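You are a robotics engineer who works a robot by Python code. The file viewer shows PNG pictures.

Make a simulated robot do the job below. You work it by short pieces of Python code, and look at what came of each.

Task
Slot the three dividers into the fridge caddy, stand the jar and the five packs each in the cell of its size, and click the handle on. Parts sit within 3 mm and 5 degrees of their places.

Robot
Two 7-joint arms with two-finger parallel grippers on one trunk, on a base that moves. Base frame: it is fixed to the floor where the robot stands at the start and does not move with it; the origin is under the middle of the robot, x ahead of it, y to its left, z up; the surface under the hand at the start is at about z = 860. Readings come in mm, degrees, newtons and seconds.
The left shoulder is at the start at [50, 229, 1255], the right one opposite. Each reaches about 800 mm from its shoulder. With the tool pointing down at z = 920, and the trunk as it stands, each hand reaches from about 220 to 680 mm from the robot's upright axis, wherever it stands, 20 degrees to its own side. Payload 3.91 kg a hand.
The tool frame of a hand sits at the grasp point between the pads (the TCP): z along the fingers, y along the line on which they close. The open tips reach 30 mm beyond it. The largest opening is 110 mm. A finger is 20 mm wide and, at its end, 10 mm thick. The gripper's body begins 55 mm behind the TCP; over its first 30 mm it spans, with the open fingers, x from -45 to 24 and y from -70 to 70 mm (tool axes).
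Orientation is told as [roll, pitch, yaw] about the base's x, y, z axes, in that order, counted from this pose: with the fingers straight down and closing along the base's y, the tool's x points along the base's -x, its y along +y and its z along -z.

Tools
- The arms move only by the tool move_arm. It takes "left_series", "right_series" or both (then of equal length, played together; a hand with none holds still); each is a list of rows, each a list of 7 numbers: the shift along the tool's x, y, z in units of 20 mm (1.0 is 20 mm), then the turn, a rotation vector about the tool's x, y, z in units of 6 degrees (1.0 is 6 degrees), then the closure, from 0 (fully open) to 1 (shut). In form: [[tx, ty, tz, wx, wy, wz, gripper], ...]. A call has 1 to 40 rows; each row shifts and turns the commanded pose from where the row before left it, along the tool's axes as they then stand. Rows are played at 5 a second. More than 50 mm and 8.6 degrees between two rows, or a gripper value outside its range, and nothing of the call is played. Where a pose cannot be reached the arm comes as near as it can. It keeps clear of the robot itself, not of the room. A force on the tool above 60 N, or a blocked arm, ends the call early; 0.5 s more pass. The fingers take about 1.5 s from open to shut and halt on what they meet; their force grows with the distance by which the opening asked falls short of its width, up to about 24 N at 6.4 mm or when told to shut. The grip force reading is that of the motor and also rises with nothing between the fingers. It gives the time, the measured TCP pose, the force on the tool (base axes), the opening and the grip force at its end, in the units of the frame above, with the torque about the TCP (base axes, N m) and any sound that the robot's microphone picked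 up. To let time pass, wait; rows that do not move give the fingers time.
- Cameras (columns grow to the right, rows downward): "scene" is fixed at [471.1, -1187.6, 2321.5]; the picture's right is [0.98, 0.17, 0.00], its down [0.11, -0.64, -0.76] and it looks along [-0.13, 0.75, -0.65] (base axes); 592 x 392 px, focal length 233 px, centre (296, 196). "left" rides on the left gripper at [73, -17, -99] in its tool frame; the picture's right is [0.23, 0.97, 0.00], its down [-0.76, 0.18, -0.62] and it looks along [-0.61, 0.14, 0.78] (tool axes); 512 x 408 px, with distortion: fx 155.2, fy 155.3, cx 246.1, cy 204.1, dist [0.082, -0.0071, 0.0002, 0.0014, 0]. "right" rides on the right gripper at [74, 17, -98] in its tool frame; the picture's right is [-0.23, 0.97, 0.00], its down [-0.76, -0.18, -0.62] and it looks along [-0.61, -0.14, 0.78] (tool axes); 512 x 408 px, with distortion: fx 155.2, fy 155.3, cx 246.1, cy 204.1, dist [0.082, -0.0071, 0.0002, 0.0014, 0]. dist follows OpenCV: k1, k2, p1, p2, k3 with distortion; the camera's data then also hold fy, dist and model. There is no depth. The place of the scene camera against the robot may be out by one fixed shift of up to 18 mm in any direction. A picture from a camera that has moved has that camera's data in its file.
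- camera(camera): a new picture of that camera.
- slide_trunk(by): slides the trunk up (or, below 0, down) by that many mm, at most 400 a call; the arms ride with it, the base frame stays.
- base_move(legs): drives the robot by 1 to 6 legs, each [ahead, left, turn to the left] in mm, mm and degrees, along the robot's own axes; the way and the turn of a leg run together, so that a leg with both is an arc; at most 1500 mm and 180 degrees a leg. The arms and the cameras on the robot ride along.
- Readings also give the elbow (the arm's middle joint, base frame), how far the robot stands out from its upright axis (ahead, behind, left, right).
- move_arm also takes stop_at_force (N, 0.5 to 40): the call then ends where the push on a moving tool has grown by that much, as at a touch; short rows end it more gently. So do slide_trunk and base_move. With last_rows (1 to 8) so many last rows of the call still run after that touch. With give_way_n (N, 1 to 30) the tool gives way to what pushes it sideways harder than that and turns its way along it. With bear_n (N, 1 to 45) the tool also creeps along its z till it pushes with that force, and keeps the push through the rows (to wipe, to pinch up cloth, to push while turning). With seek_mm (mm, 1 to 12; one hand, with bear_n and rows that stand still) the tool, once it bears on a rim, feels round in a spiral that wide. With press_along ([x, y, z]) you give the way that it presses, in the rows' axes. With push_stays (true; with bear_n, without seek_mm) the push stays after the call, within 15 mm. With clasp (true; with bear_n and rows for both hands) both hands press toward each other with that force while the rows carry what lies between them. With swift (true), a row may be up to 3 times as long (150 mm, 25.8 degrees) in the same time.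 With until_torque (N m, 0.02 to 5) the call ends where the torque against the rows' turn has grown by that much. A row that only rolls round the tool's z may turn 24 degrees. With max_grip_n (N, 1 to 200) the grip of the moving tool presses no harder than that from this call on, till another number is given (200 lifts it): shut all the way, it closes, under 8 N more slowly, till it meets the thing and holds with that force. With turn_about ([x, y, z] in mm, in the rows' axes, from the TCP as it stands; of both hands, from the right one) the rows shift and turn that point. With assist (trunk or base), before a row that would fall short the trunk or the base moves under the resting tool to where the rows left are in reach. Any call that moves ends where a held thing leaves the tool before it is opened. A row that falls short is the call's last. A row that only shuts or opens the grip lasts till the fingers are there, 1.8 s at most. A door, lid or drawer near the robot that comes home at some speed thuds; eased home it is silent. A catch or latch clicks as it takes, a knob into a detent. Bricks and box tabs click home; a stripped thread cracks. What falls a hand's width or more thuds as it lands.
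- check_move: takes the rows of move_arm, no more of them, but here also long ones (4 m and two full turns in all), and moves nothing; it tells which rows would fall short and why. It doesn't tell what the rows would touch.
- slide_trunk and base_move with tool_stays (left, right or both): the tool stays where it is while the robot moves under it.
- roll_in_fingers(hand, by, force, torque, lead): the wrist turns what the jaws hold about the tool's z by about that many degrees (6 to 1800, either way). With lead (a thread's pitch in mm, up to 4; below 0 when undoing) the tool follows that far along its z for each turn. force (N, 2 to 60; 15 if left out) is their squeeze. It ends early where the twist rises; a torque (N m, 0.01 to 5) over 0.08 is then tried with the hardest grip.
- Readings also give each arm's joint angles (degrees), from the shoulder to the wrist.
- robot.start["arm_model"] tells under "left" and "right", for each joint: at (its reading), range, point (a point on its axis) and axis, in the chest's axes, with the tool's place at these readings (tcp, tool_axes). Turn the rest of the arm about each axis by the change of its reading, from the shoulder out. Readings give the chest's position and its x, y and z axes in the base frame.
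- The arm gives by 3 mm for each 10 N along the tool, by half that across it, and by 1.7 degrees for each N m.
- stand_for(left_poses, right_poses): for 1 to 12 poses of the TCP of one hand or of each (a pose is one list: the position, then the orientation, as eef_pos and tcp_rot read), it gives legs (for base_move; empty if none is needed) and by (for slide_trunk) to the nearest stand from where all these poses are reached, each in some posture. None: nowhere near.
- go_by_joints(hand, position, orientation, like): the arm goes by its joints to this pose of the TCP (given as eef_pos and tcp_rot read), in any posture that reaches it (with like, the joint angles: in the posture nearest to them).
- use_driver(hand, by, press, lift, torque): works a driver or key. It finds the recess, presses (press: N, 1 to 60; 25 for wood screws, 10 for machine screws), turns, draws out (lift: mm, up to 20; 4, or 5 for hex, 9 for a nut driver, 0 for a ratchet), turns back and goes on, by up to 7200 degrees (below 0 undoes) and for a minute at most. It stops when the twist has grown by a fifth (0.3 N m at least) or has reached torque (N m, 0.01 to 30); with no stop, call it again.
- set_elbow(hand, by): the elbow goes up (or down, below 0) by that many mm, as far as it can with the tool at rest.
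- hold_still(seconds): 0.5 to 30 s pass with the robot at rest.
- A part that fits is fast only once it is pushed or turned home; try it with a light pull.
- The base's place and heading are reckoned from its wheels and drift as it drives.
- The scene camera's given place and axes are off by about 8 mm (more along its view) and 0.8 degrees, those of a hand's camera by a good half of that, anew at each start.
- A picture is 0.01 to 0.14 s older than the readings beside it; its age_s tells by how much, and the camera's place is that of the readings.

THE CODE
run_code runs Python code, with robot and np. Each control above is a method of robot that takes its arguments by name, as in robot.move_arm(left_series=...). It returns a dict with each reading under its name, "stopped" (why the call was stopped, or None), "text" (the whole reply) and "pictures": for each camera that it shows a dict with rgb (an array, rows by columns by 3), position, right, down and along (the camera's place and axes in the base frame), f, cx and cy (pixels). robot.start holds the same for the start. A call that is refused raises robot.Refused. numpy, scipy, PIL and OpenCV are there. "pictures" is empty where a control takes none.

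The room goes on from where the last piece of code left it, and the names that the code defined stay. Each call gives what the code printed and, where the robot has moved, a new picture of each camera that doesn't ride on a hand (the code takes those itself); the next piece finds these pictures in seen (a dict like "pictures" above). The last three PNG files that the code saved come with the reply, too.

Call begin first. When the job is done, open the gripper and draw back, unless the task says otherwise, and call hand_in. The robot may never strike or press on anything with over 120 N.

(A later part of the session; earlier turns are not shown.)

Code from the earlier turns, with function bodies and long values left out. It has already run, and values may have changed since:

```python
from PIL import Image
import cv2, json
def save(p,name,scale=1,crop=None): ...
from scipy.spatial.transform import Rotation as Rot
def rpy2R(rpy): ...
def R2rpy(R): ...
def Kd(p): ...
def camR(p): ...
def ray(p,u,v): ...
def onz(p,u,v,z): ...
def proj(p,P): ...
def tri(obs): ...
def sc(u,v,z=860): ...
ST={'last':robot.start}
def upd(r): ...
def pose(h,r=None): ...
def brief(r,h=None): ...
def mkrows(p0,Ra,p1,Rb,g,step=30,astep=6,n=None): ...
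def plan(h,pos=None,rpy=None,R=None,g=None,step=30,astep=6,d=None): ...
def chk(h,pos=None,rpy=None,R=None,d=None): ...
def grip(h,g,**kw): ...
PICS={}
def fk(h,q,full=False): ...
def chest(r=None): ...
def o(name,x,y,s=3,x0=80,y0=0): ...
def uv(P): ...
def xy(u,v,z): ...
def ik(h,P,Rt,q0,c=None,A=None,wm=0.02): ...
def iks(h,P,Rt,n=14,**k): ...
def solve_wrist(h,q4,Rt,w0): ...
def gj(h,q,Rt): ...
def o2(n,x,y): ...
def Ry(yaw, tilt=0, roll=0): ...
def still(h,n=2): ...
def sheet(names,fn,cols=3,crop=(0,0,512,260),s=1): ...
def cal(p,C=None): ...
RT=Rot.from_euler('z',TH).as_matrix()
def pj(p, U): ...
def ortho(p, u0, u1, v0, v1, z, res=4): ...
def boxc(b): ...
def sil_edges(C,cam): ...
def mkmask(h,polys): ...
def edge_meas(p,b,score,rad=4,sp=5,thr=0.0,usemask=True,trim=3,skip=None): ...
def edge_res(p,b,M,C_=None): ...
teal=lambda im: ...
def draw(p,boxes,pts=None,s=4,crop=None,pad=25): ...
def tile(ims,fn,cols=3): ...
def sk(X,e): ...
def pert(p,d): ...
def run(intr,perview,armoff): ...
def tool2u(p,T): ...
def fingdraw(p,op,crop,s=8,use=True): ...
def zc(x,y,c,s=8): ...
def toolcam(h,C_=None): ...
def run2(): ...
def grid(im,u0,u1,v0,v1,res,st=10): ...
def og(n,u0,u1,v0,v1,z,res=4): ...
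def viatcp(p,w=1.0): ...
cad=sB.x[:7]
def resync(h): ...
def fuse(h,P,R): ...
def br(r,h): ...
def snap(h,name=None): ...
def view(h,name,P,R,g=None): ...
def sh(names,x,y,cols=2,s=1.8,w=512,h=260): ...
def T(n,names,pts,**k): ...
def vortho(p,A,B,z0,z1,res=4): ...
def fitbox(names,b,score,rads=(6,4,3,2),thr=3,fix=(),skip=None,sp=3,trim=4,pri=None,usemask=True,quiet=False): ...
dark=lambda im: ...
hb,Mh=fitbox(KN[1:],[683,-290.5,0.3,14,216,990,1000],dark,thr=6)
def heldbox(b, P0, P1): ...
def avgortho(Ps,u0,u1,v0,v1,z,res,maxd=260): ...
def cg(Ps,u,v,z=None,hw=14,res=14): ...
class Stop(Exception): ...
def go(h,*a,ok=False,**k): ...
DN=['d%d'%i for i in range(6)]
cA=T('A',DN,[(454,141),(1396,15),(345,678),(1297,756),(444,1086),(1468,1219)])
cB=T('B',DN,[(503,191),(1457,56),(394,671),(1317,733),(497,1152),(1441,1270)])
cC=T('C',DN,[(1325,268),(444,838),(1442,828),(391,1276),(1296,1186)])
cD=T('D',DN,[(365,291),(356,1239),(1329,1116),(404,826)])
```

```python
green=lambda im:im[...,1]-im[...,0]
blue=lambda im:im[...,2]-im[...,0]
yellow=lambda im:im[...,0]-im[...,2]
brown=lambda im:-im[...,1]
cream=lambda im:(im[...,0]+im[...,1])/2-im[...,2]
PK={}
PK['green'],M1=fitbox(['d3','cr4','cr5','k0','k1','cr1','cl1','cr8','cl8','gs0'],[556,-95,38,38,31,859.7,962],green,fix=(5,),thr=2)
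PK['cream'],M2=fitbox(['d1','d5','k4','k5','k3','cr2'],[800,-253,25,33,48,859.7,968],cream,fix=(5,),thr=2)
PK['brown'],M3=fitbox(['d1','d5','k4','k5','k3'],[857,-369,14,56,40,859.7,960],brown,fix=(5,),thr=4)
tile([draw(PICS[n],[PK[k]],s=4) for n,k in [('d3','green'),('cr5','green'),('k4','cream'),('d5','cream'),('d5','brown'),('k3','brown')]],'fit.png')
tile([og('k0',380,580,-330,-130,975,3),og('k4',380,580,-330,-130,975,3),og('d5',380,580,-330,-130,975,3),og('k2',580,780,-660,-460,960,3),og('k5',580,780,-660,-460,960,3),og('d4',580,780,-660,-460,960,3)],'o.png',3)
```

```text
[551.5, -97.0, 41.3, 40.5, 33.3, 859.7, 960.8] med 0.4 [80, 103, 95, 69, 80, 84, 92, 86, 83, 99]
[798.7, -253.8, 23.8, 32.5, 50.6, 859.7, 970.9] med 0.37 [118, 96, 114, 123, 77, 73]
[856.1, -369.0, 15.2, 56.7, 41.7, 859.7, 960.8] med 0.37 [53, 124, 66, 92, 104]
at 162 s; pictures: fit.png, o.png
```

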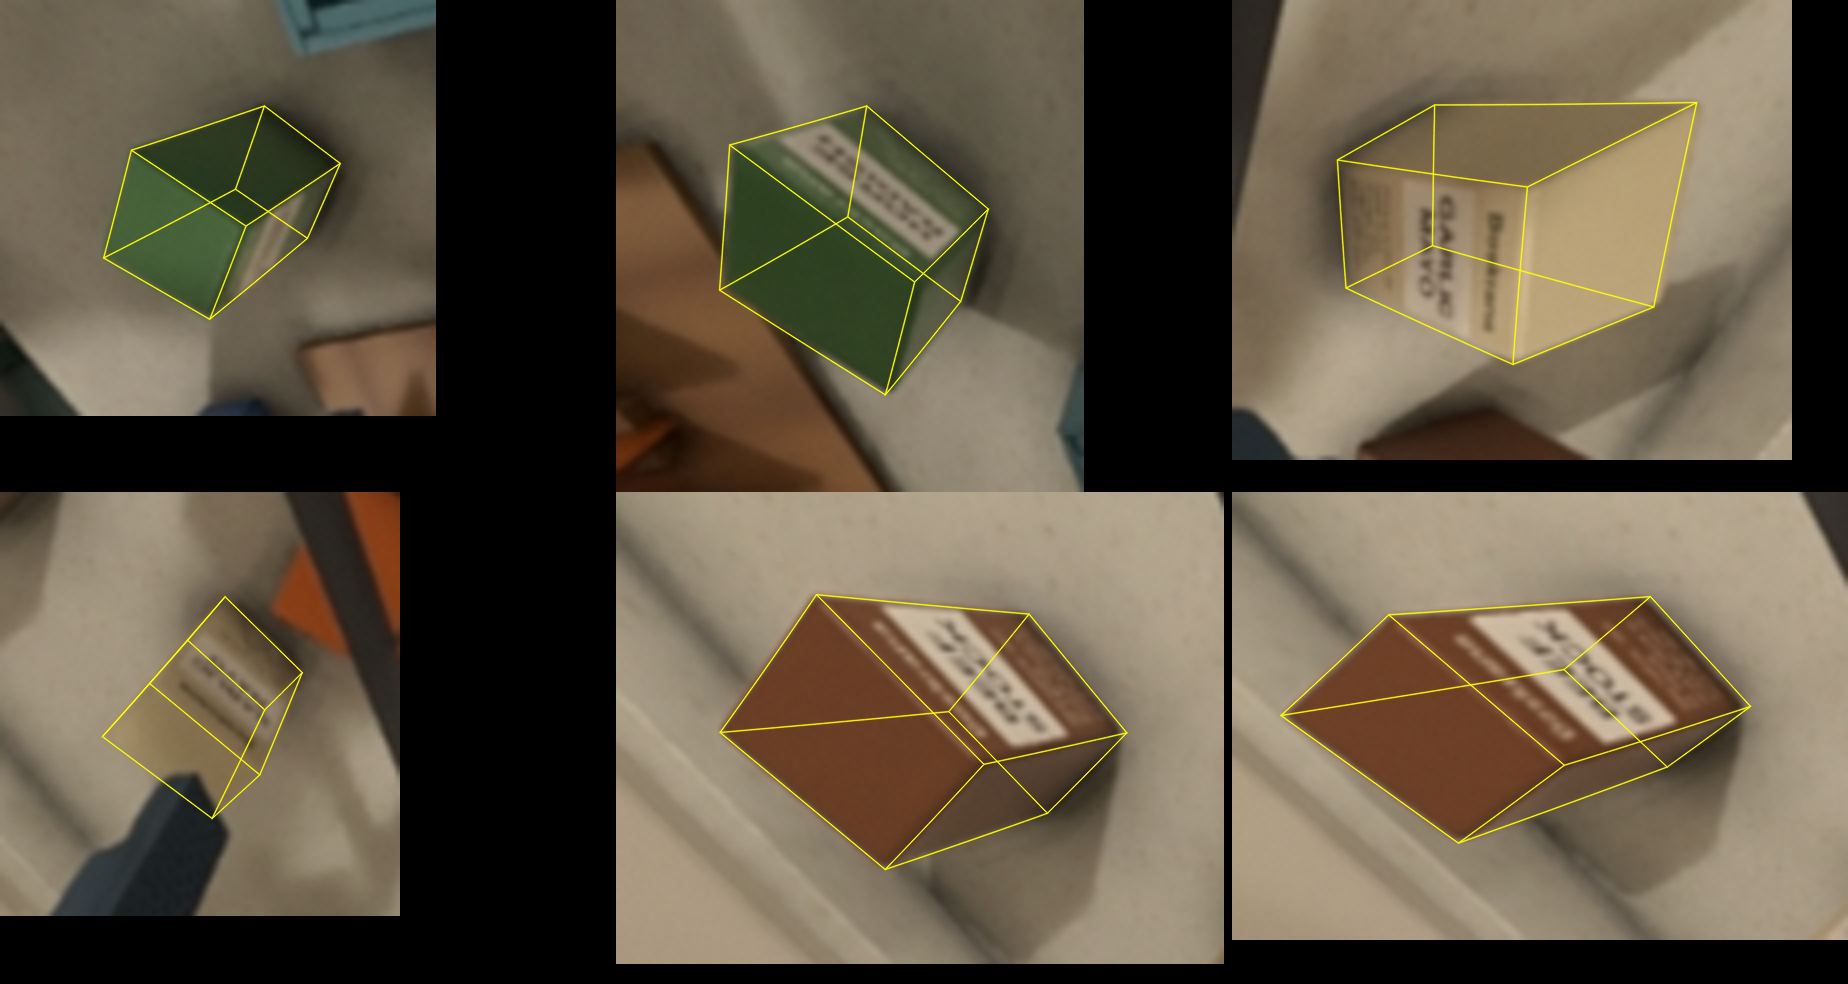

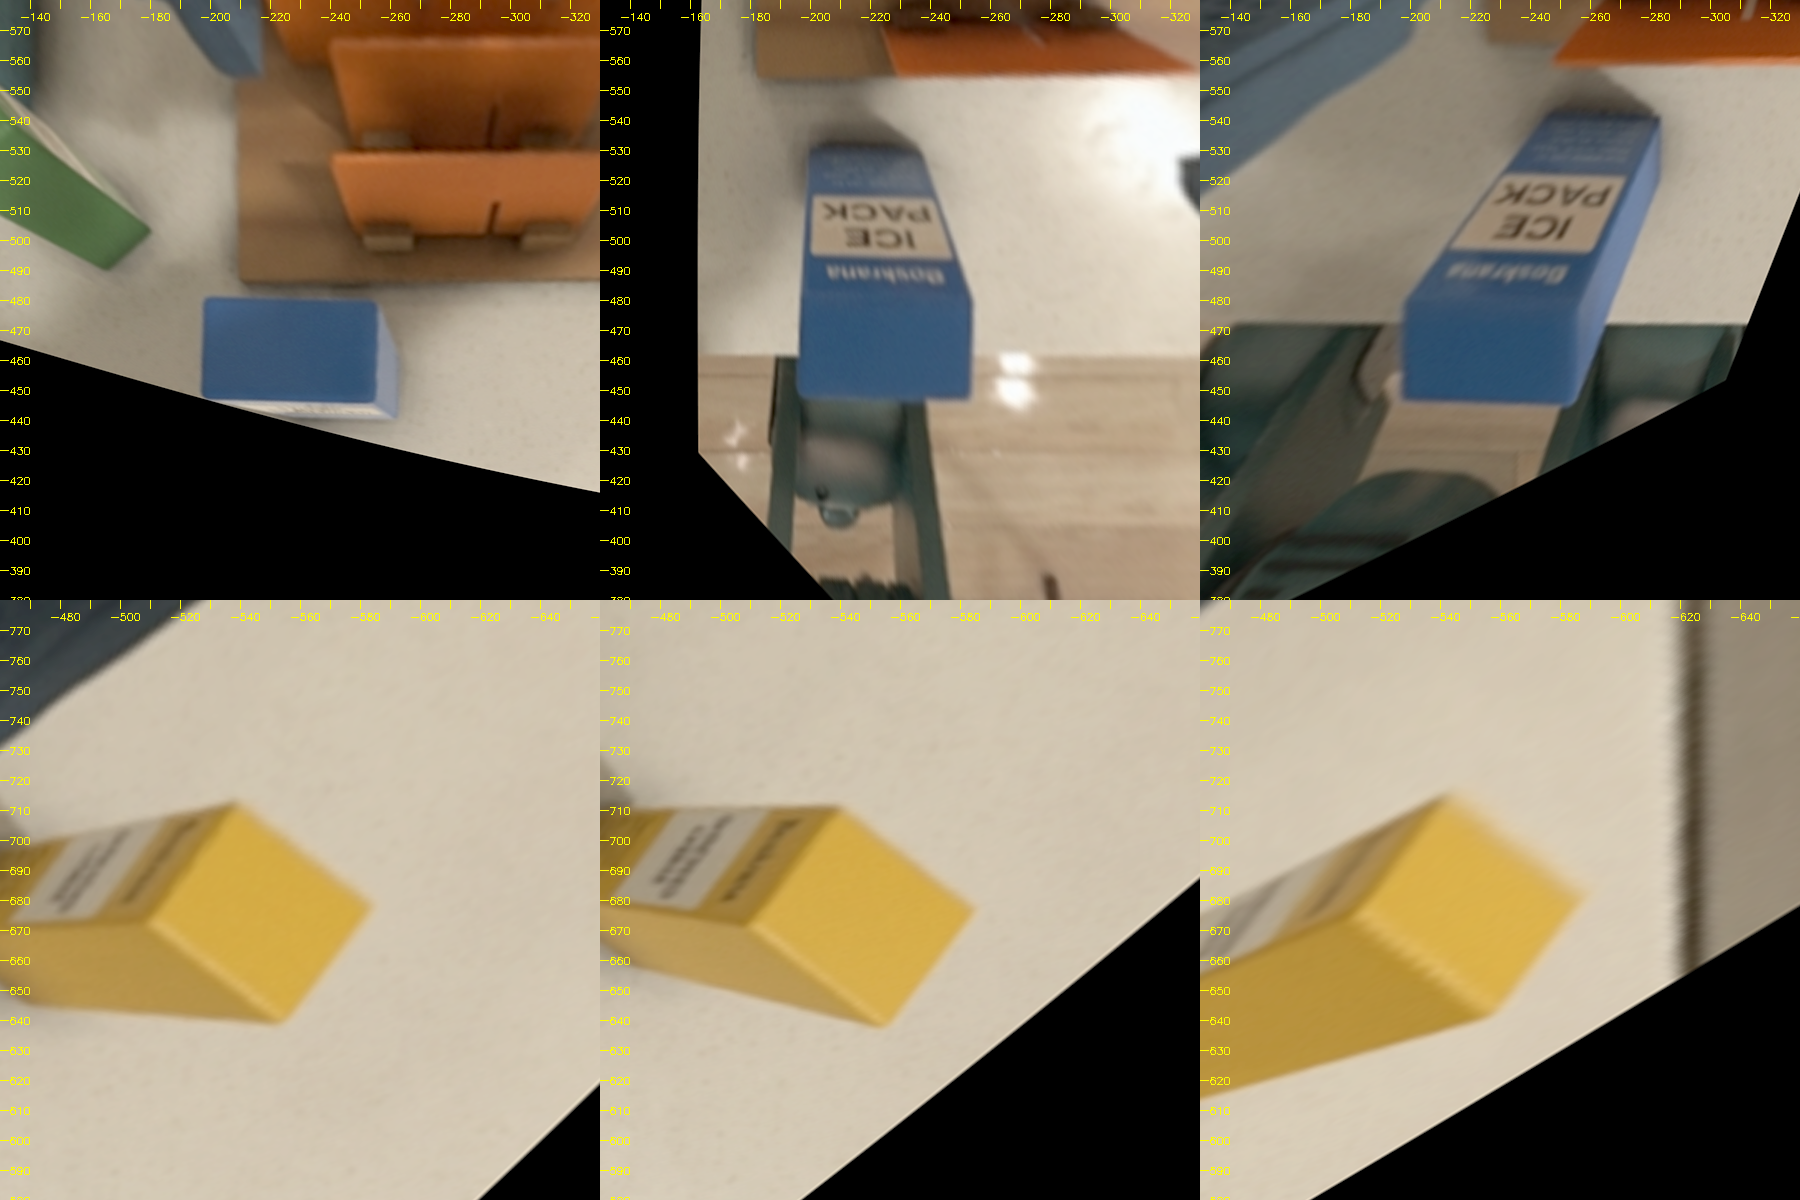

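```python
PK['blue'],_=fitbox(['k0','k4','d5','d2','k3','cr8'],[464,-226,-1,34,57,859.7,975],blue,fix=(5,),thr=3)
PK['yellow'],_=fitbox(['k2','k5','d4','d0','k1'],[675,-546,-37,49,56,859.7,962],yellow,fix=(5,),thr=3)
def boxpts(lo,hi,st=6):
    g=[np.linspace(lo[i],hi[i],max(2,int((hi[i]-lo[i])/st)+1)) for i in range(3)]
    P=np.stack(np.meshgrid(*g),-1).reshape(-1,3)
    return P[((np.abs(P-lo)<1e-6)|(np.abs(P-hi)<1e-6)).any(1)]
def gripper_pts(h,op):
    o_=op/2;cy=-17 if h=='left' else 17;w=max(54,o_+15)
    parts={'f+':np.vstack([boxpts([-10,o_,0],[10,o_+10,30],3),boxpts([-10,o_,-45],[10,o_+14,0],4),boxpts([-14,o_,-56],[14,o_+15,-45],4)]),
           'f-':np.vstack([boxpts([-10,-o_-10,0],[10,-o_,30],3),boxpts([-10,-o_-14,-45],[10,-o_,0],4),boxpts([-14,-o_-15,-56],[14,-o_,-45],4)]),
           'body':np.vstack([boxpts([-30,-w,-85],[24,w,-55]),boxpts([-32,-56,-125],[28,56,-85]),boxpts([-45,-18,-100],[-28,18,-56])]),
           'wrist':boxpts([-42,-42,-235],[42,42,-125],10),
           'cam':np.vstack([boxpts([58,cy-18,-125],[95,cy+18,-88]),boxpts([24,cy-10,-135],[70,cy+10,-105])])}
    return parts
def obb(b): return (np.array([b[0],b[1],(b[5]+b[6])/2]),Rot.from_euler('z',b[2],degrees=True).as_matrix(),np.array([b[3],b[4],b[6]-b[5]])/2)
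def sd(P,ob):
    c,R,hw=ob;q=np.abs((P-c)@R)-hw
    return np.linalg.norm(np.maximum(q,0),axis=1)+np.minimum(q.max(1),0)
Rl=Rot.from_euler('y',9,degrees=True).as_matrix();hb0=np.array([683,-290,873.])
OB={k:obb(b) for k,b in PK.items()}
OB.update(table=obb([660,-200,0,600,1400,800,859.5]),caddy=obb(cad),sockR=obb([670,-67,0,24,18,890,922]),sockL=obb([670,141,0,24,18,890,922]),
  board=obb([609,-288,0.3,186,246,859,873]),s1=obb([545,-291,.5,4,115,873,942]),s2=obb([590,-291,.5,4,115,873,942]),
  hbar=(hb0+Rl@[0,0,121],Rl,np.array([8,108,7.])),hlegL=(hb0+Rl@[0,103,60],Rl,np.array([7,5,62.])),hlegR=(hb0+Rl@[0,-103,60],Rl,np.array([7,5,62.])),
  hclipL=obb([683,-187,0,32,26,873,888]),clipL=obb([636,-250,0,22,24,873,888]),clipR=obb([636,-331,0,22,24,873,888]),jar=obb([745,275,0,60,60,860,975]),wall=obb([1000,-200,0,100,2000,0,2500]))
def clear(h,U,Ru,op,extra=None,skip=(),top=4):
    parts=gripper_pts(h,op)
    if extra is not None: parts['held']=extra
    out=[]
    for pn,P in parts.items():
        W=P@Ru.T+U
        for on,ob in OB.items():
            if on in skip: continue
            out.append((round(float(sd(W,ob).min()),1),pn,on))
    return sorted(out)[:top]
e=((cC-cB)+(cD-cA));e/=np.linalg.norm(e);dd=((cA-cB)+(cD-cC));dd-=e*(dd@e);dd/=np.linalg.norm(dd);nn=np.cross(dd,e)
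cen=(cA+cB+cC+cD)/4;B0=cen-e*90.7-dd*34.3
print('e',e.round(3).tolist(),'d',dd.round(3).tolist(),'n',nn.round(3).tolist(),B0)
qL=ST['last']['left_joint angles']
for phi in (0,10,20):
  for s_ in (25,35):
    ph=np.radians(phi);z=np.cos(ph)*dd+np.sin(ph)*e;x=-(np.cos(ph)*e-np.sin(ph)*dd);Ru=np.stack([x,np.cross(z,x),z],1)
    U=B0+s_*e+0*dd
    q,er,m,el=ik('left',RT@U,RT@Ru,[95,30,-95,60,100,-95,-20])
    print(phi,s_,clear('left',U,Ru,16),q,round(er,1),round(m),uv(el))
```

```text
[463.0, -225.8, 0.1, 32.5, 58.4, 859.7, 975.0] med 0.54 [83, 134, 133, 109, 73, 95]
[675.2, -543.7, -37.9, 48.4, 56.6, 859.7, 963.6] med 0.27 [124, 131, 124, 125, 91]
e [0.641, -0.767, -0.002] d [-0.624, -0.52, -0.583] n [-0.447, -0.375, 0.812] [ 639.1 -141.5  915.5]
0 25 [(4.1, 'body', 'caddy'), (9.1, 'f+', 'hclipL'), (10.3, 'f+', 'board'), (10.5, 'body', 'hbar')] [ 60.8  -3.1 -73.7  34.5 111.4 -91.8 -19. ] 0.0 20 [ 534.4   99.1 1110.6]
0 35 [(1.2, 'body', 'hbar'), (1.2, 'body', 'hlegL'), (3.2, 'f+', 'hclipL'), (10.3, 'f+', 'board')] [ 61.8  -7.3 -72.2  27.  109.9 -93.4 -21.9] 0.0 16 [ 534.    76.9 1117.2]
10 25 [(-2.8, 'body', 'caddy'), (6.8, 'f+', 'hclipL'), (9.6, 'f+', 'board'), (12.2, 'body', 'sockR')] [ 55.5   5.6 -69.   51.1 108.8 -81.2 -12.5] 0.0 29 [ 522.   146.8 1086.1]
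10 35 [(1.0, 'body', 'caddy'), (1.9, 'f+', 'hclipL'), (9.6, 'f+', 'board'), (10.3, 'f+', 'hlegL')] [ 56.4   3.1 -68.8  46.9 108.8 -81.9 -13.9] 0.0 26 [ 524.8  133.2 1090.1]
20 25 [(-8.9, 'body', 'caddy'), (1.0, 'body', 'sockR'), (4.7, 'f+', 'hclipL'), (9.4, 'f+', 'board')] [ 49.9  11.6 -64.9  62.7 105.5 -71.3  -8.5] 0.0 35 [ 502.6  179.3 1064.4]
20 35 [(-6.2, 'body', 'caddy'), (-0.0, 'f+', 'hclipL'), (6.3, 'body', 'sockR'), (7.9, 'f+', 'hlegL')] [ 51.8  10.  -67.2  59.5 107.9 -70.5  -9.9] 0.0 33 [ 509.6  170.5 1071.5]
at 162 s; pictures: none, as the robot has not moved
```

```python
go('right',xy(600,-100,1080),R=Ry(0),q=True,hold=2)
chk('left',xy(600,170,1240),R=Ry(-90,-65))
view('left','gs2',xy(600,170,1240),Ry(-90,-65))
go('right',R=Ry(90),q=True,hold=2)
view('left','gs3',xy(600,170,1240),Ry(-90,-65))
tile([vortho('gs3',(480,-100),(720,-100),1040,1340,3.3),vortho('gs2',(480,-100),(720,-100),1040,1340,3.3)],'v.png',2)
```

```text
every row is in reach
gs2 [ 599.3  171.1 1239.7] [   0.   -65.1 -100.1] [92.3, 82.9, -80.9, 105.6, 153.4, -74.3, -69.7]
gs3 [ 600.7  171.2 1240. ] [   0.   -65.  -100.1] [92.2, 82.7, -80.9, 105.4, 153.3, -74.4, -69.8]
at 168 s; pictures: scene, v.png
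```

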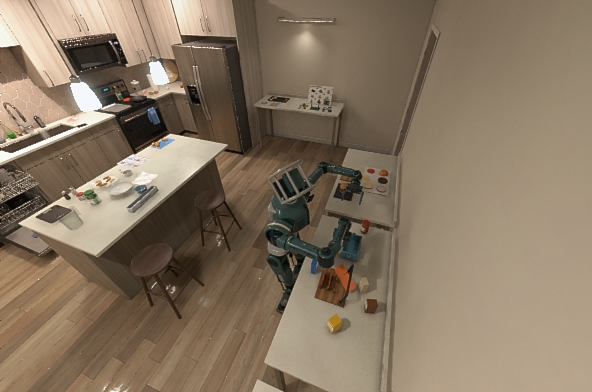

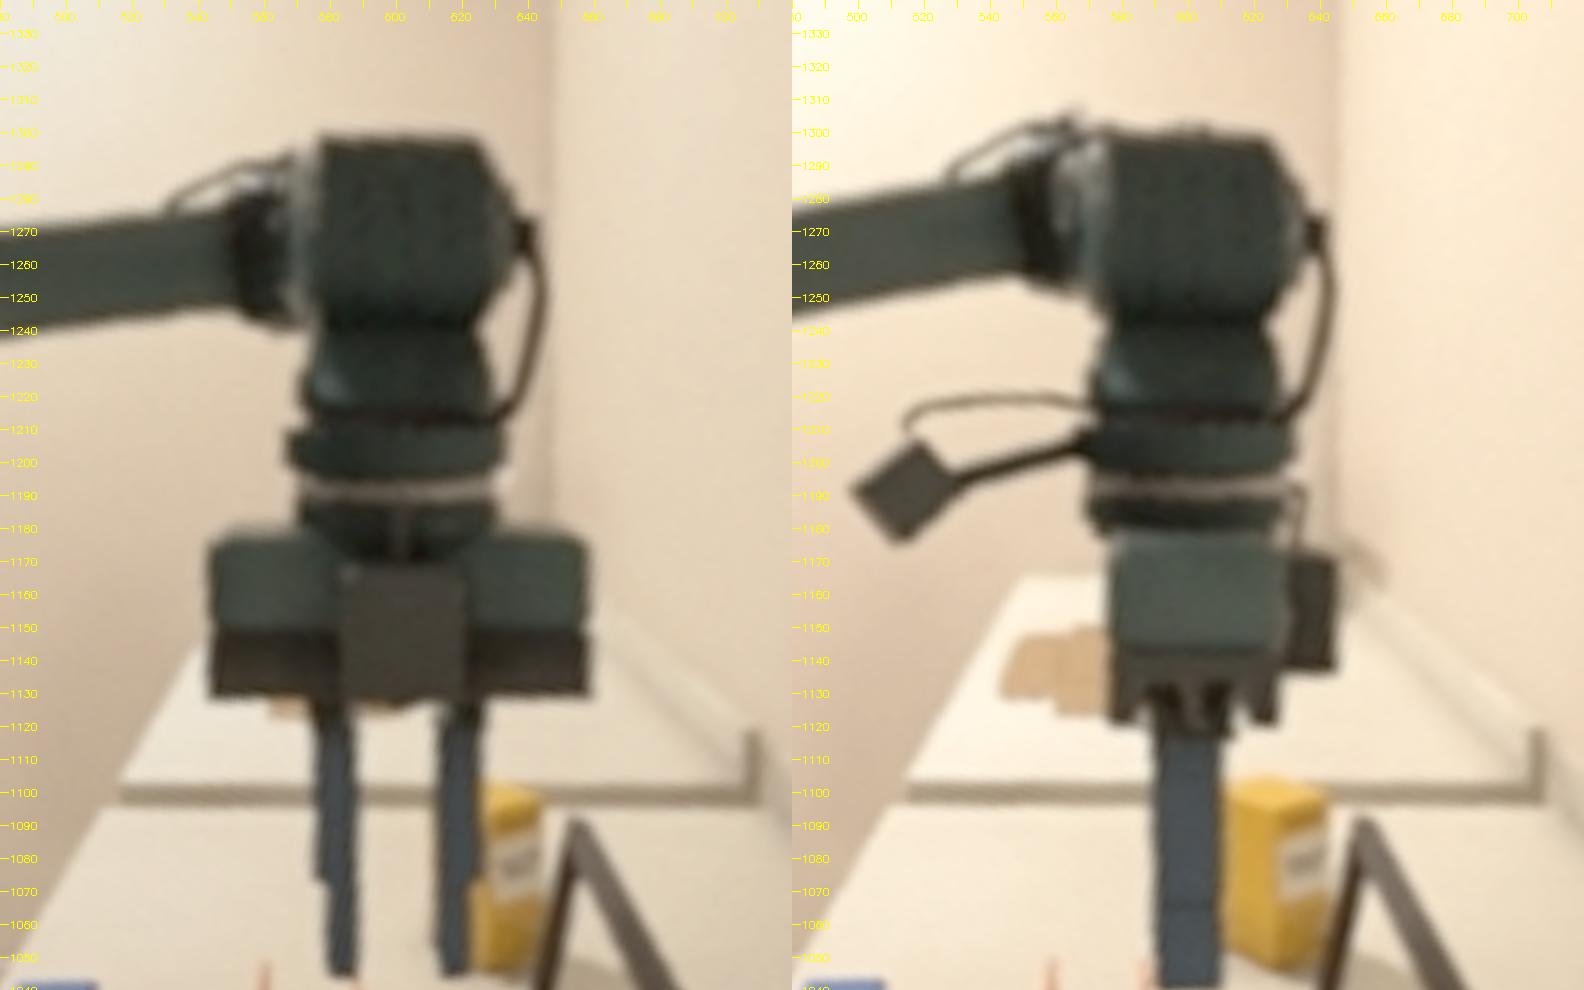

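```python
def gripper_pts(h,op):
    o_=op/2;cy=-17 if h=='left' else 17;w=54
    parts={'f+':np.vstack([boxpts([-10,o_,0],[10,o_+10,30],3),boxpts([-10,o_,-45],[10,o_+14,0],4),boxpts([-14,o_,-60],[14,o_+15,-45],4)]),
           'f-':np.vstack([boxpts([-10,-o_-10,0],[10,-o_,30],3),boxpts([-10,-o_-14,-45],[10,-o_,0],4),boxpts([-14,-o_-15,-60],[14,-o_,-45],4)]),
           'body':np.vstack([boxpts([-24,-w,-104],[24,w,-55]),boxpts([-45,-18,-100],[-24,18,-56])]),
           'wrist':boxpts([-33,-33,-225],[33,33,-104],10),
           'cam':np.vstack([boxpts([68,cy-16,-130],[104,cy+20,-96]),boxpts([24,cy/2-10,-135],[70,cy/2+10,-112])])}
    return parts
def gpose(phi,s_,t,psi=0,sx=-1):
    ph=np.radians(phi);z=np.cos(ph)*dd+np.sin(ph)*e;x=sx*(np.cos(ph)*e-np.sin(ph)*dd);Ru=np.stack([x,np.cross(z,x),z],1)
    Ru=Rot.from_rotvec(np.radians(psi)*e).as_matrix()@Ru
    return B0+s_*e+t*dd,Ru
U,Ru=gpose(0,25,0,10);print('z dir with psi=10',Ru[:,2].round(2).tolist())
Ld=(cen,np.stack([e,nn,dd],1),np.array([90.7,2,34.3]));OB['LD']=Ld
for phi in (0,5,10):
  for s_ in (22,28):
    U,Ru=gpose(phi,s_,0)
    print(phi,s_,clear('left',U,Ru,16,skip=['LD']))
    print('    back',[clear('left',U-k*Ru[:,2],Ru,16,skip=['LD'],top=1)[0] for k in (10,20,35,50)])
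```

```text
z dir with psi=10 [-0.54, -0.45, -0.72]
0 22 [(6.4, 'body', 'caddy'), (10.3, 'f+', 'board'), (11.8, 'f+', 'hclipL'), (12.3, 'body', 'hlegL')]
    back [(5.9, 'body', 'caddy'), (6.0, 'body', 'caddy'), (5.9, 'body', 'caddy'), (6.1, 'body', 'caddy')]
0 28 [(6.7, 'f+', 'hclipL'), (10.3, 'f+', 'board'), (10.8, 'body', 'hlegL'), (10.9, 'body', 'caddy')]
    back [(6.9, 'f+', 'hclipL'), (8.7, 'f+', 'hclipL'), (9.5, 'body', 'caddy'), (9.5, 'body', 'caddy')]
5 22 [(0.7, 'body', 'caddy'), (10.1, 'f+', 'board'), (10.5, 'f+', 'hclipL'), (15.2, 'body', 'sockR')]
    back [(1.8, 'body', 'caddy'), (1.5, 'body', 'caddy'), (1.5, 'body', 'caddy'), (1.1, 'body', 'caddy')]
5 28 [(5.1, 'body', 'caddy'), (5.9, 'f+', 'hclipL'), (9.9, 'f+', 'board'), (14.5, 'body', 'hlegL')]
    back [(4.0, 'body', 'caddy'), (4.4, 'body', 'caddy'), (4.0, 'body', 'caddy'), (4.6, 'body', 'caddy')]
10 22 [(-1.4, 'body', 'caddy'), (9.2, 'f+', 'hclipL'), (9.5, 'body', 'sockR'), (9.6, 'f+', 'board')]
    back [(-2.6, 'body', 'caddy'), (-1.6, 'body', 'caddy'), (-2.4, 'body', 'caddy'), (-0.8, 'body', 'caddy')]
10 28 [(0.1, 'body', 'caddy'), (5.0, 'f+', 'hclipL'), (9.6, 'f+', 'board'), (14.9, 'wrist', 'caddy')]
    back [(0.9, 'body', 'caddy'), (-0.4, 'body', 'caddy'), (1.1, 'body', 'caddy'), (-0.5, 'body', 'caddy')]
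at 168 s; pictures: none, as the robot has not moved
```

```python
A0=B0+68.6*dd
def rot_about(U,Ru,P,axis,deg):
    Q=Rot.from_rotvec(np.radians(deg)*np.array(axis,float)).as_matrix();return P+Q@(U-P),Q@Ru
Ug,Rg=rot_about(*gpose(0,26,0),A0,e,2.5)
heldL=boxpts([-154.7,-2,0],[26,2,68.6],5)
Z=np.array([0,0,1.])
way=[(Ug-40*Rg[:,2]+120*Z,Rg),(Ug-40*Rg[:,2],Rg),(Ug,Rg)]
def pathclear(h,way,op,extra=None,skip=(),n=6,top=2):
    for (Ua,Ra),(Ub,Rb) in zip(way[:-1],way[1:]):
        rv=Rot.from_matrix(Ra.T@Rb).as_rotvec();res={}
        for t in np.linspace(0,1,n+1)[1:]:
            for dist,pn,on in clear(h,Ua+(Ub-Ua)*t,Ra@Rot.from_rotvec(rv*t).as_matrix(),op,extra,skip,top=6):
                res[(pn,on)]=min(res.get((pn,on),1e9),dist)
        print('  to',Ub,sorted((v,k) for k,v in res.items())[:top+2])
pathclear('left',way,20)
tilt=np.degrees(np.arccos(-Rg[2,2]));print(tilt)
w1=rot_about(Ug,Rg,A0,e,6);w1=(w1[0]+6*Z,w1[1])
w2=rot_about(Ug,Rg,A0,e,25);w2=(w2[0]+22*Z,w2[1])
w3=rot_about(Ug,Rg,A0,e,tilt);w3=(w3[0]+25*Z,w3[1])
w4=(np.array([628,-195,w3[0][2]]),RT.T@Ry(-90))
w5=(w4[0]+120*Z,w4[1])
out_way=[(Ug,Rg),w1,w2,w3,w4,w5]
pathclear('left',out_way,3,heldL,skip=['LD'])
go('right',xy(560,-330,1120),R=Ry(60),g=0.0,q=True,hold=2)
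chk('left',RT@way[0][0],R=RT@Rg)
```

```text
to [ 678.6 -142.5  942.6] [(11.3, ('f+', 'LD')), (14.5, ('body', 'caddy')), (14.8, ('f-', 'LD')), (23.5, ('f+', 'hlegL'))]
  to [ 654.4 -162.6  917.9] [(5.0, ('f+', 'LD')), (6.9, ('body', 'hlegL')), (8.5, ('f+', 'hclipL')), (9.7, ('f-', 'LD'))]
51.818638244129474
  to [ 650.8 -165.7  929.3] [(-0.6, ('body', 'hlegL')), (-0.3, ('held', 'clipL')), (1.6, ('held', 'board')), (2.3, ('body', 'hbar'))]
  to [ 636.8 -177.4  958.7] [(-3.2, ('body', 'hbar')), (-2.9, ('body', 'hlegL')), (-0.7, ('held', 'clipL')), (9.1, ('held', 'board'))]
  to [ 613.  -197.2  969.1] [(6.3, ('body', 'hbar')), (8.3, ('held', 'clipL')), (11.5, ('body', 'hlegL')), (15.6, ('held', 'hbar'))]
  to [ 628.  -195.   969.1] [(12.4, ('held', 'clipL')), (12.4, ('held', 'clipR')), (16.4, ('held', 'hbar')), (26.8, ('body', 'hbar'))]
  to [ 628.  -195.  1089.1] [(32.5, ('held', 'clipL')), (32.5, ('held', 'clipR')), (33.5, ('held', 's2')), (41.6, ('f-', 's2'))]
every row is in reach
at 171 s; pictures: scene
```

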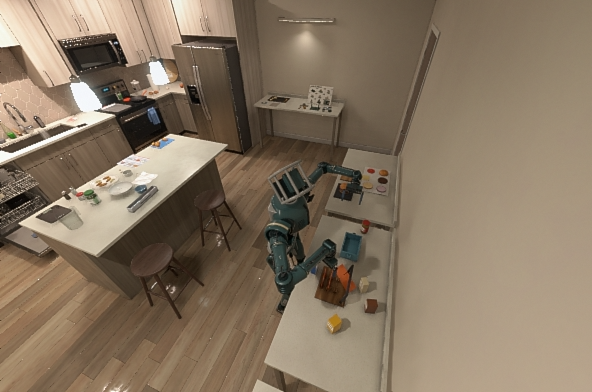

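```python
def wp(deg,ke,kz):
    U,R_=rot_about(Ug,Rg,A0,e,deg);return (U-ke*e+kz*Z,R_)
out_way=[(Ug,Rg),wp(3,5,4),wp(9,13,12),wp(25,16,22),wp(tilt,12,25),w4,w5]
pathclear('left',out_way,3,heldL,skip=['LD'])
def gou(h,w,**k): return go(h,RT@w[0],R=RT@w[1],**k)
gou('left',way[0],g=0.8,step=25,astep=5,hold=2)
print(ST['last']['left_joint angles'],uv(np.array(ST['last']['left_elbow'])))
gou('left',(way[1][0]+40*Z,Rg),step=15,hold=2)
def drawob(p,obs,s=4,crop=(0,0,512,260),pts=None):
    pc=cal(p);im=cv2.resize(p['rgb'][crop[1]:crop[3],crop[0]:crop[2]],None,fx=s,fy=s,interpolation=cv2.INTER_CUBIC)
    im=np.clip(255*(im/255.)**.8,0,255).astype(np.uint8)
    tf=lambda a:np.round(((a-crop[:2]+.5)*s-.5)*16).astype(np.int32)
    for c,R,hw in obs:
        C=np.array([c+R@(hw*[sx,sy,sz]) for sz in (-1,1) for sx,sy in ((-1,-1),(1,-1),(1,1),(-1,1))])
        for i,j in [(0,1),(1,2),(2,3),(3,0),(4,5),(5,6),(6,7),(7,4),(0,4),(1,5),(2,6),(3,7)]:
            a=pj(pc,np.linspace(C[i],C[j],12));a=a[a[:,0]>-9000]
            if len(a)>1: cv2.polylines(im,[tf(a)],False,(255,255,0),1,cv2.LINE_AA,4)
    return im
snap('left','e0');snap('right','e1')
tile([drawob(PICS['e0'],[Ld,OB['hbar'],OB['hlegL']],3),drawob(PICS['e1'],[Ld,OB['hbar'],OB['hlegL']],3)],'g.png',1)
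```

```text
to [ 649.4 -160.3  924.6] [(-0.7, ('held', 'clipL')), (1.3, ('held', 'board')), (3.2, ('held', 'hlegL')), (6.1, ('body', 'hlegL'))]
  to [ 640.5 -157.3  937.8] [(-0.7, ('held', 'clipL')), (5.9, ('held', 'hlegL')), (6.0, ('held', 'board')), (6.2, ('body', 'hlegL'))]
  to [ 626.5 -165.1  958.7] [(2.1, ('held', 'clipL')), (8.4, ('body', 'hbar')), (9.2, ('body', 'hlegL')), (14.3, ('held', 'board'))]
  to [ 605.4 -188.   969.1] [(8.3, ('held', 'clipL')), (15.1, ('body', 'hbar')), (15.8, ('held', 'hbar')), (18.0, ('body', 'hlegL'))]
  to [ 628.  -195.   969.1] [(12.4, ('held', 'clipL')), (12.4, ('held', 'clipR')), (17.4, ('held', 'hbar')), (26.8, ('body', 'hbar'))]
  to [ 628.  -195.  1089.1] [(32.5, ('held', 'clipL')), (32.5, ('held', 'clipR')), (33.5, ('held', 's2')), (41.6, ('f-', 's2'))]
left uv [ 678.5 -142.1 1059.9] rpy [-52.    0.3 -50.2] F [ 1.2 -0.1 -0.2] M [-0.01, 0.02, 0.0] open 22.0 gf 0.1
[84.8, 6.6, -96.6, 51.9, 142.2, -88.3, -9.5] [ 572.9  150.2 1225.3]
left uv [ 678.1 -142.3  982.3] rpy [-52.    0.3 -50.2] F [ 0.2 -0.4  0. ] M [0.02, 0.02, -0.01] open 22.0 gf 0.1
at 176 s; pictures: scene, g.png
```

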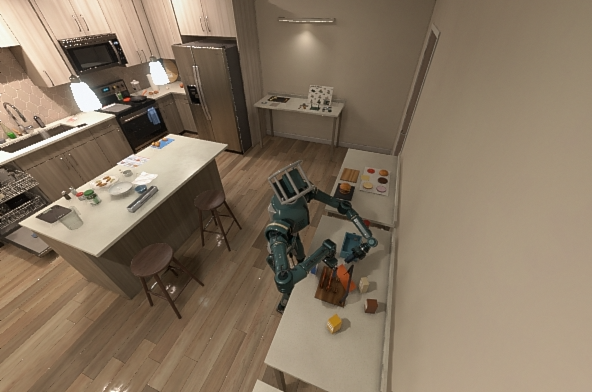

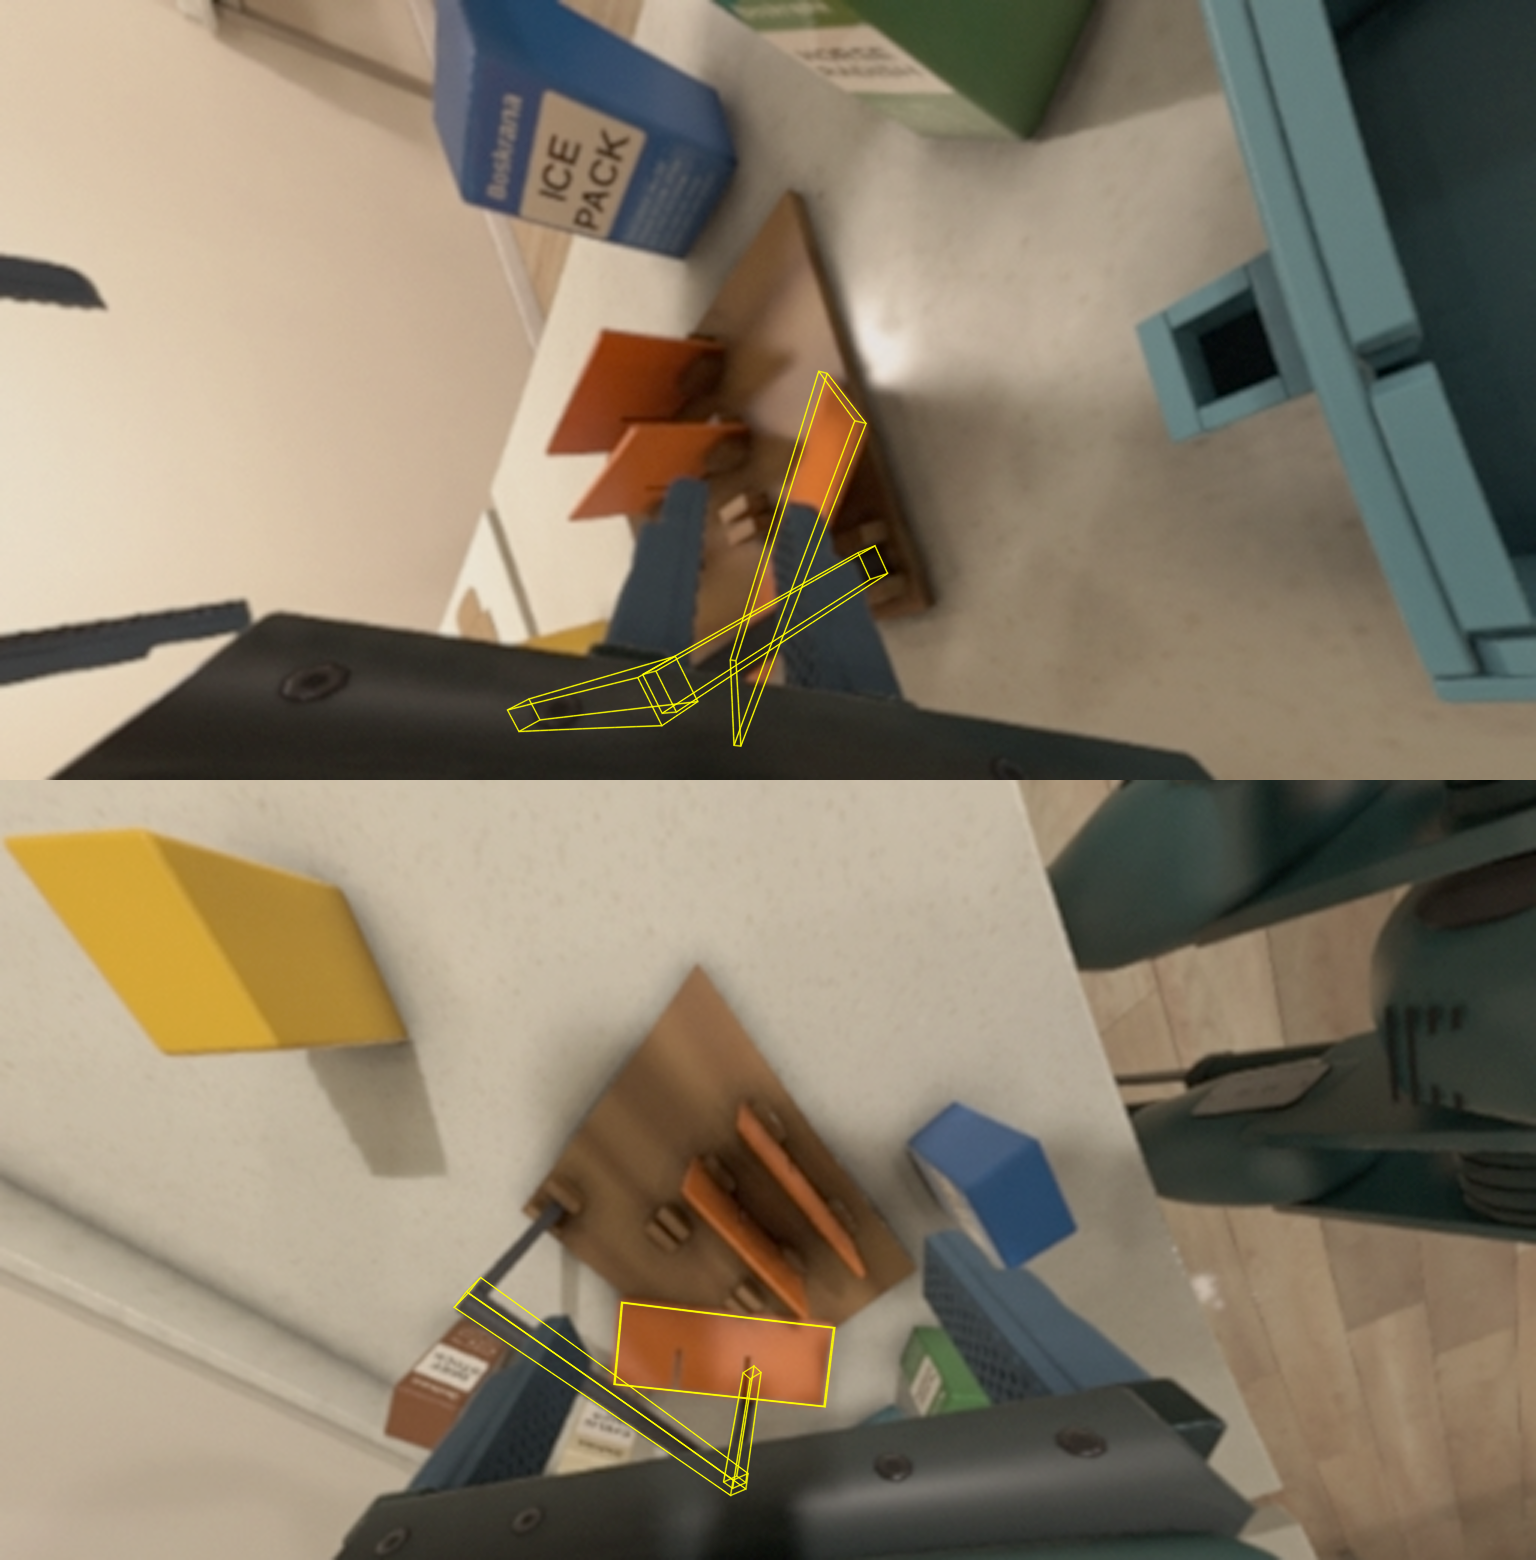

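```python
go('right',xy(550,-330,1110),R=Ry(55,-28),q=True,hold=1)
gou('left',way[1],step=6,hold=2,stop_at_force=4)
snap('left','e0');snap('right','e1')
tile([drawob(PICS['e0'],[Ld],4,(130,20,400,240)),drawob(PICS['e1'],[Ld],4,(130,20,400,240))],'g.png',2)
```

```text
left uv [ 677.4 -141.4  942.7] rpy [-52.    0.2 -50.2] F [ 0.2 -0.3 -1.1] M [0.0, 0.0, 0.0] open 22.0 gf 0.0
at 180 s; pictures: scene
```

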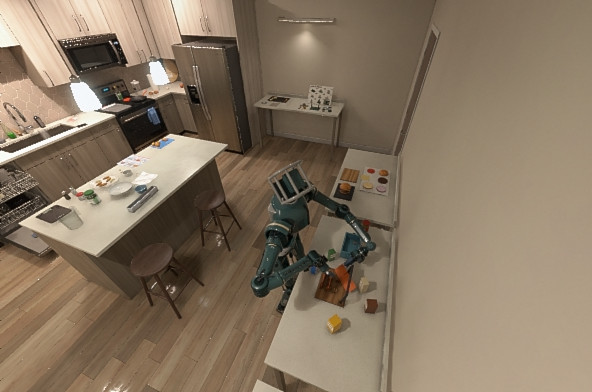

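```python
_tile=tile
def tile(ims,fn,cols=3):
    _tile(ims,fn,cols);im=Image.open(fn)
    if max(im.size)>1900: k=1900/max(im.size);im.resize((int(im.width*k),int(im.height*k)),Image.LANCZOS).save(fn)
tile([drawob(PICS['e0'],[Ld],4,(130,20,400,240)),drawob(PICS['e1'],[Ld],4,(130,20,400,240))],'g.png',2)
```

```text
at 180 s; pictures: g.png
```

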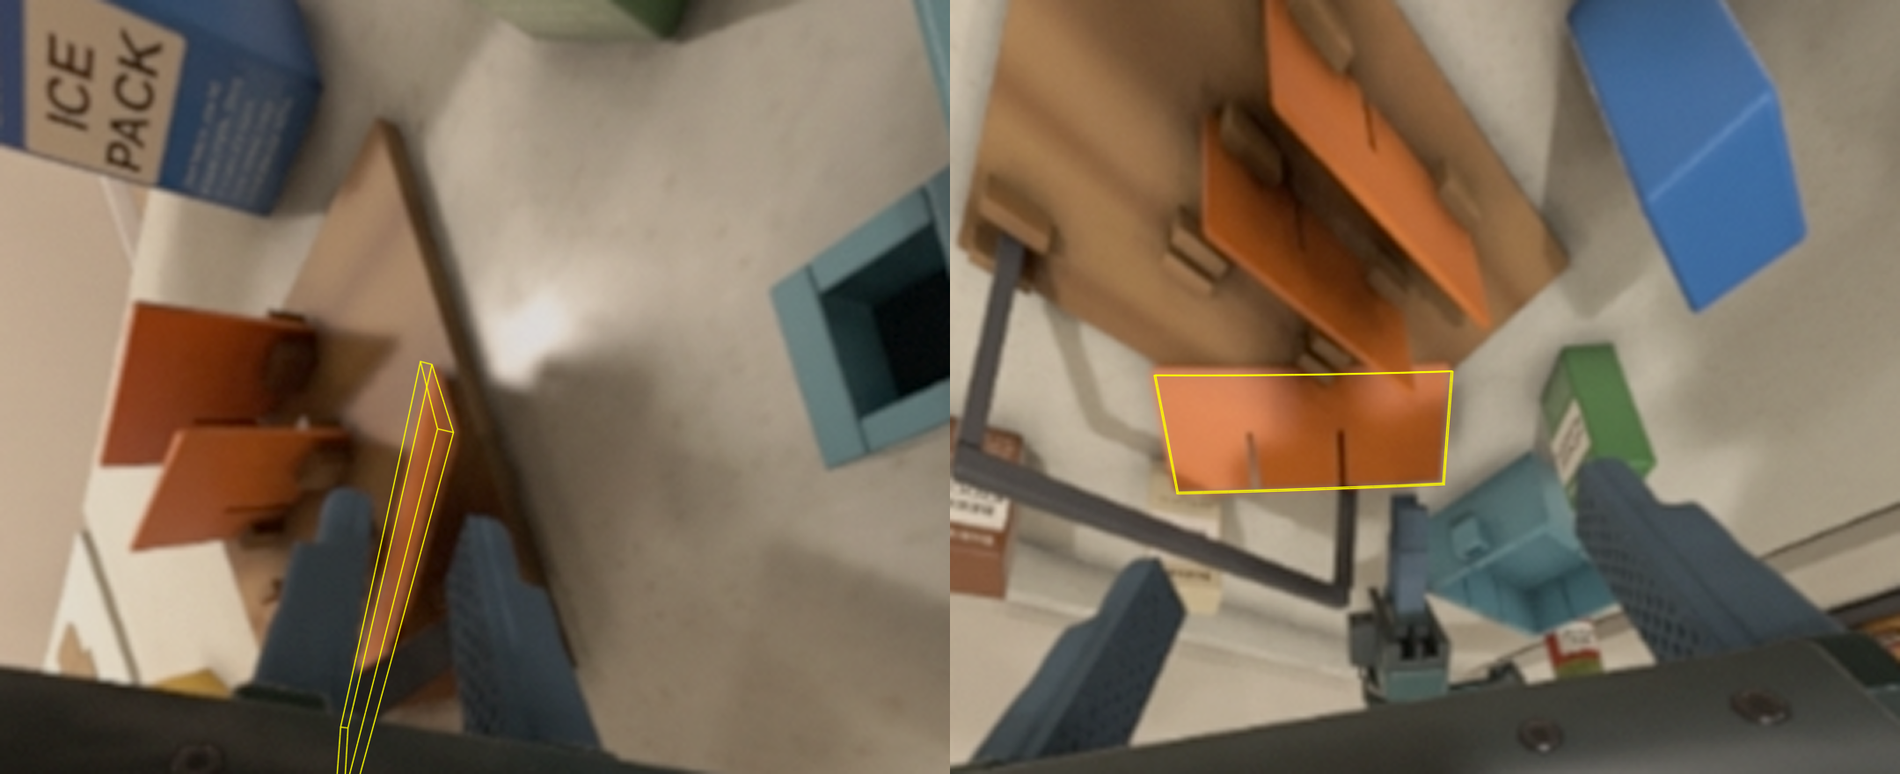

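```python
gou('left',(Ug-1.5*nn,Rg),step=4,hold=2,stop_at_force=3)
snap('left','e0');snap('right','e1')
tile([drawob(PICS['e0'],[],4,(130,20,400,240)),drawob(PICS['e1'],[Ld],4,(130,20,400,240))],'g.png',2)
```

```text
left uv [ 653.9 -160.8  915.1] rpy [-52.    0.2 -50.2] F [-0.1 -0.2 -0.3] M [0.0, -0.01, -0.02] open 22.0 gf 0.0
at 183 s; pictures: scene, g.png
```

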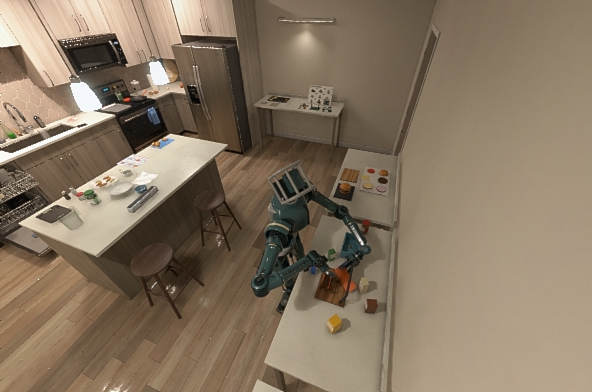

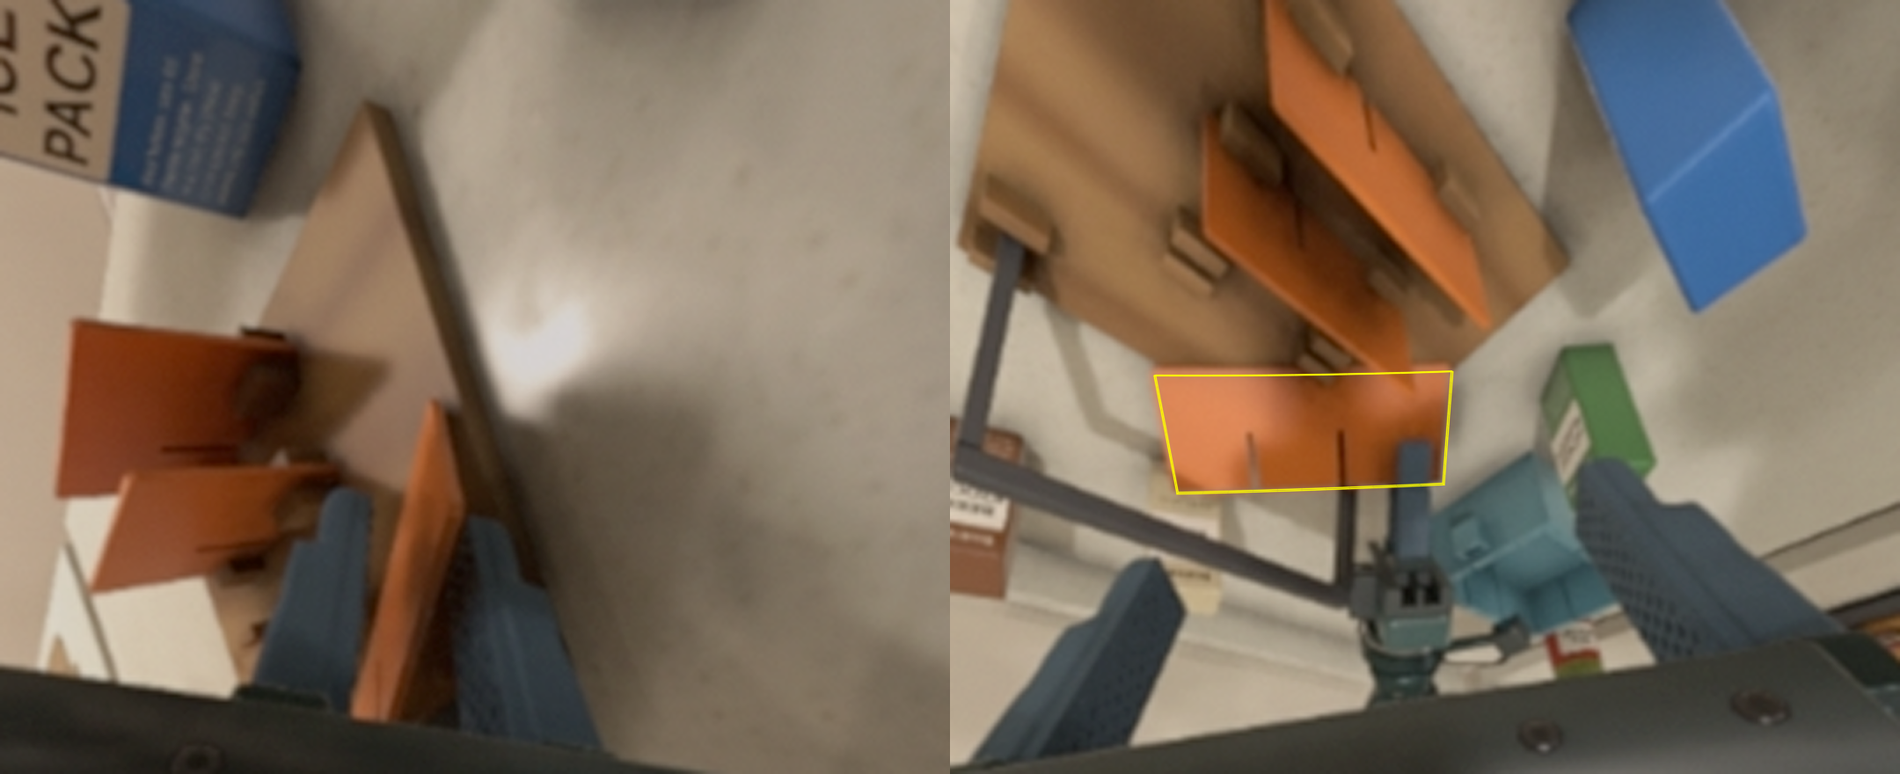

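```python
go('left',g=1.0,hold=3,free=False)
snap('left','e2');snap('right','e3')
for w in out_way[1:3]: gou('left',w,step=2.5,astep=1.2,stop_at_force=4,hold=1,free=False)
snap('left','e0');snap('right','e1')
tile([drawob(PICS[n],[],3,(130,20,400,240)) for n in ('e2','e3','e0','e1')],'g.png',2)
```

```text
left uv [ 654.  -160.7  915. ] rpy [-51.8   0.2 -50. ] F [-0.1 -0.   0.8] M [0.05, -0.0, 0.01] open 2.5 gf 24.3
left uv [ 649.6 -157.9  924.1] rpy [-48.8   0.1 -49.9] F [ 2.2  2.6 -0.3] M [0.06, -0.06, 0.12] open 2.5 gf 24.1
left uv [ 641.3 -156.9  938.4] rpy [-42.9   0.3 -50. ] F [ 0.2  0.1 -0.8] M [0.04, -0.0, 0.02] open 2.5 gf 24.4
at 188 s; pictures: scene, g.png
```

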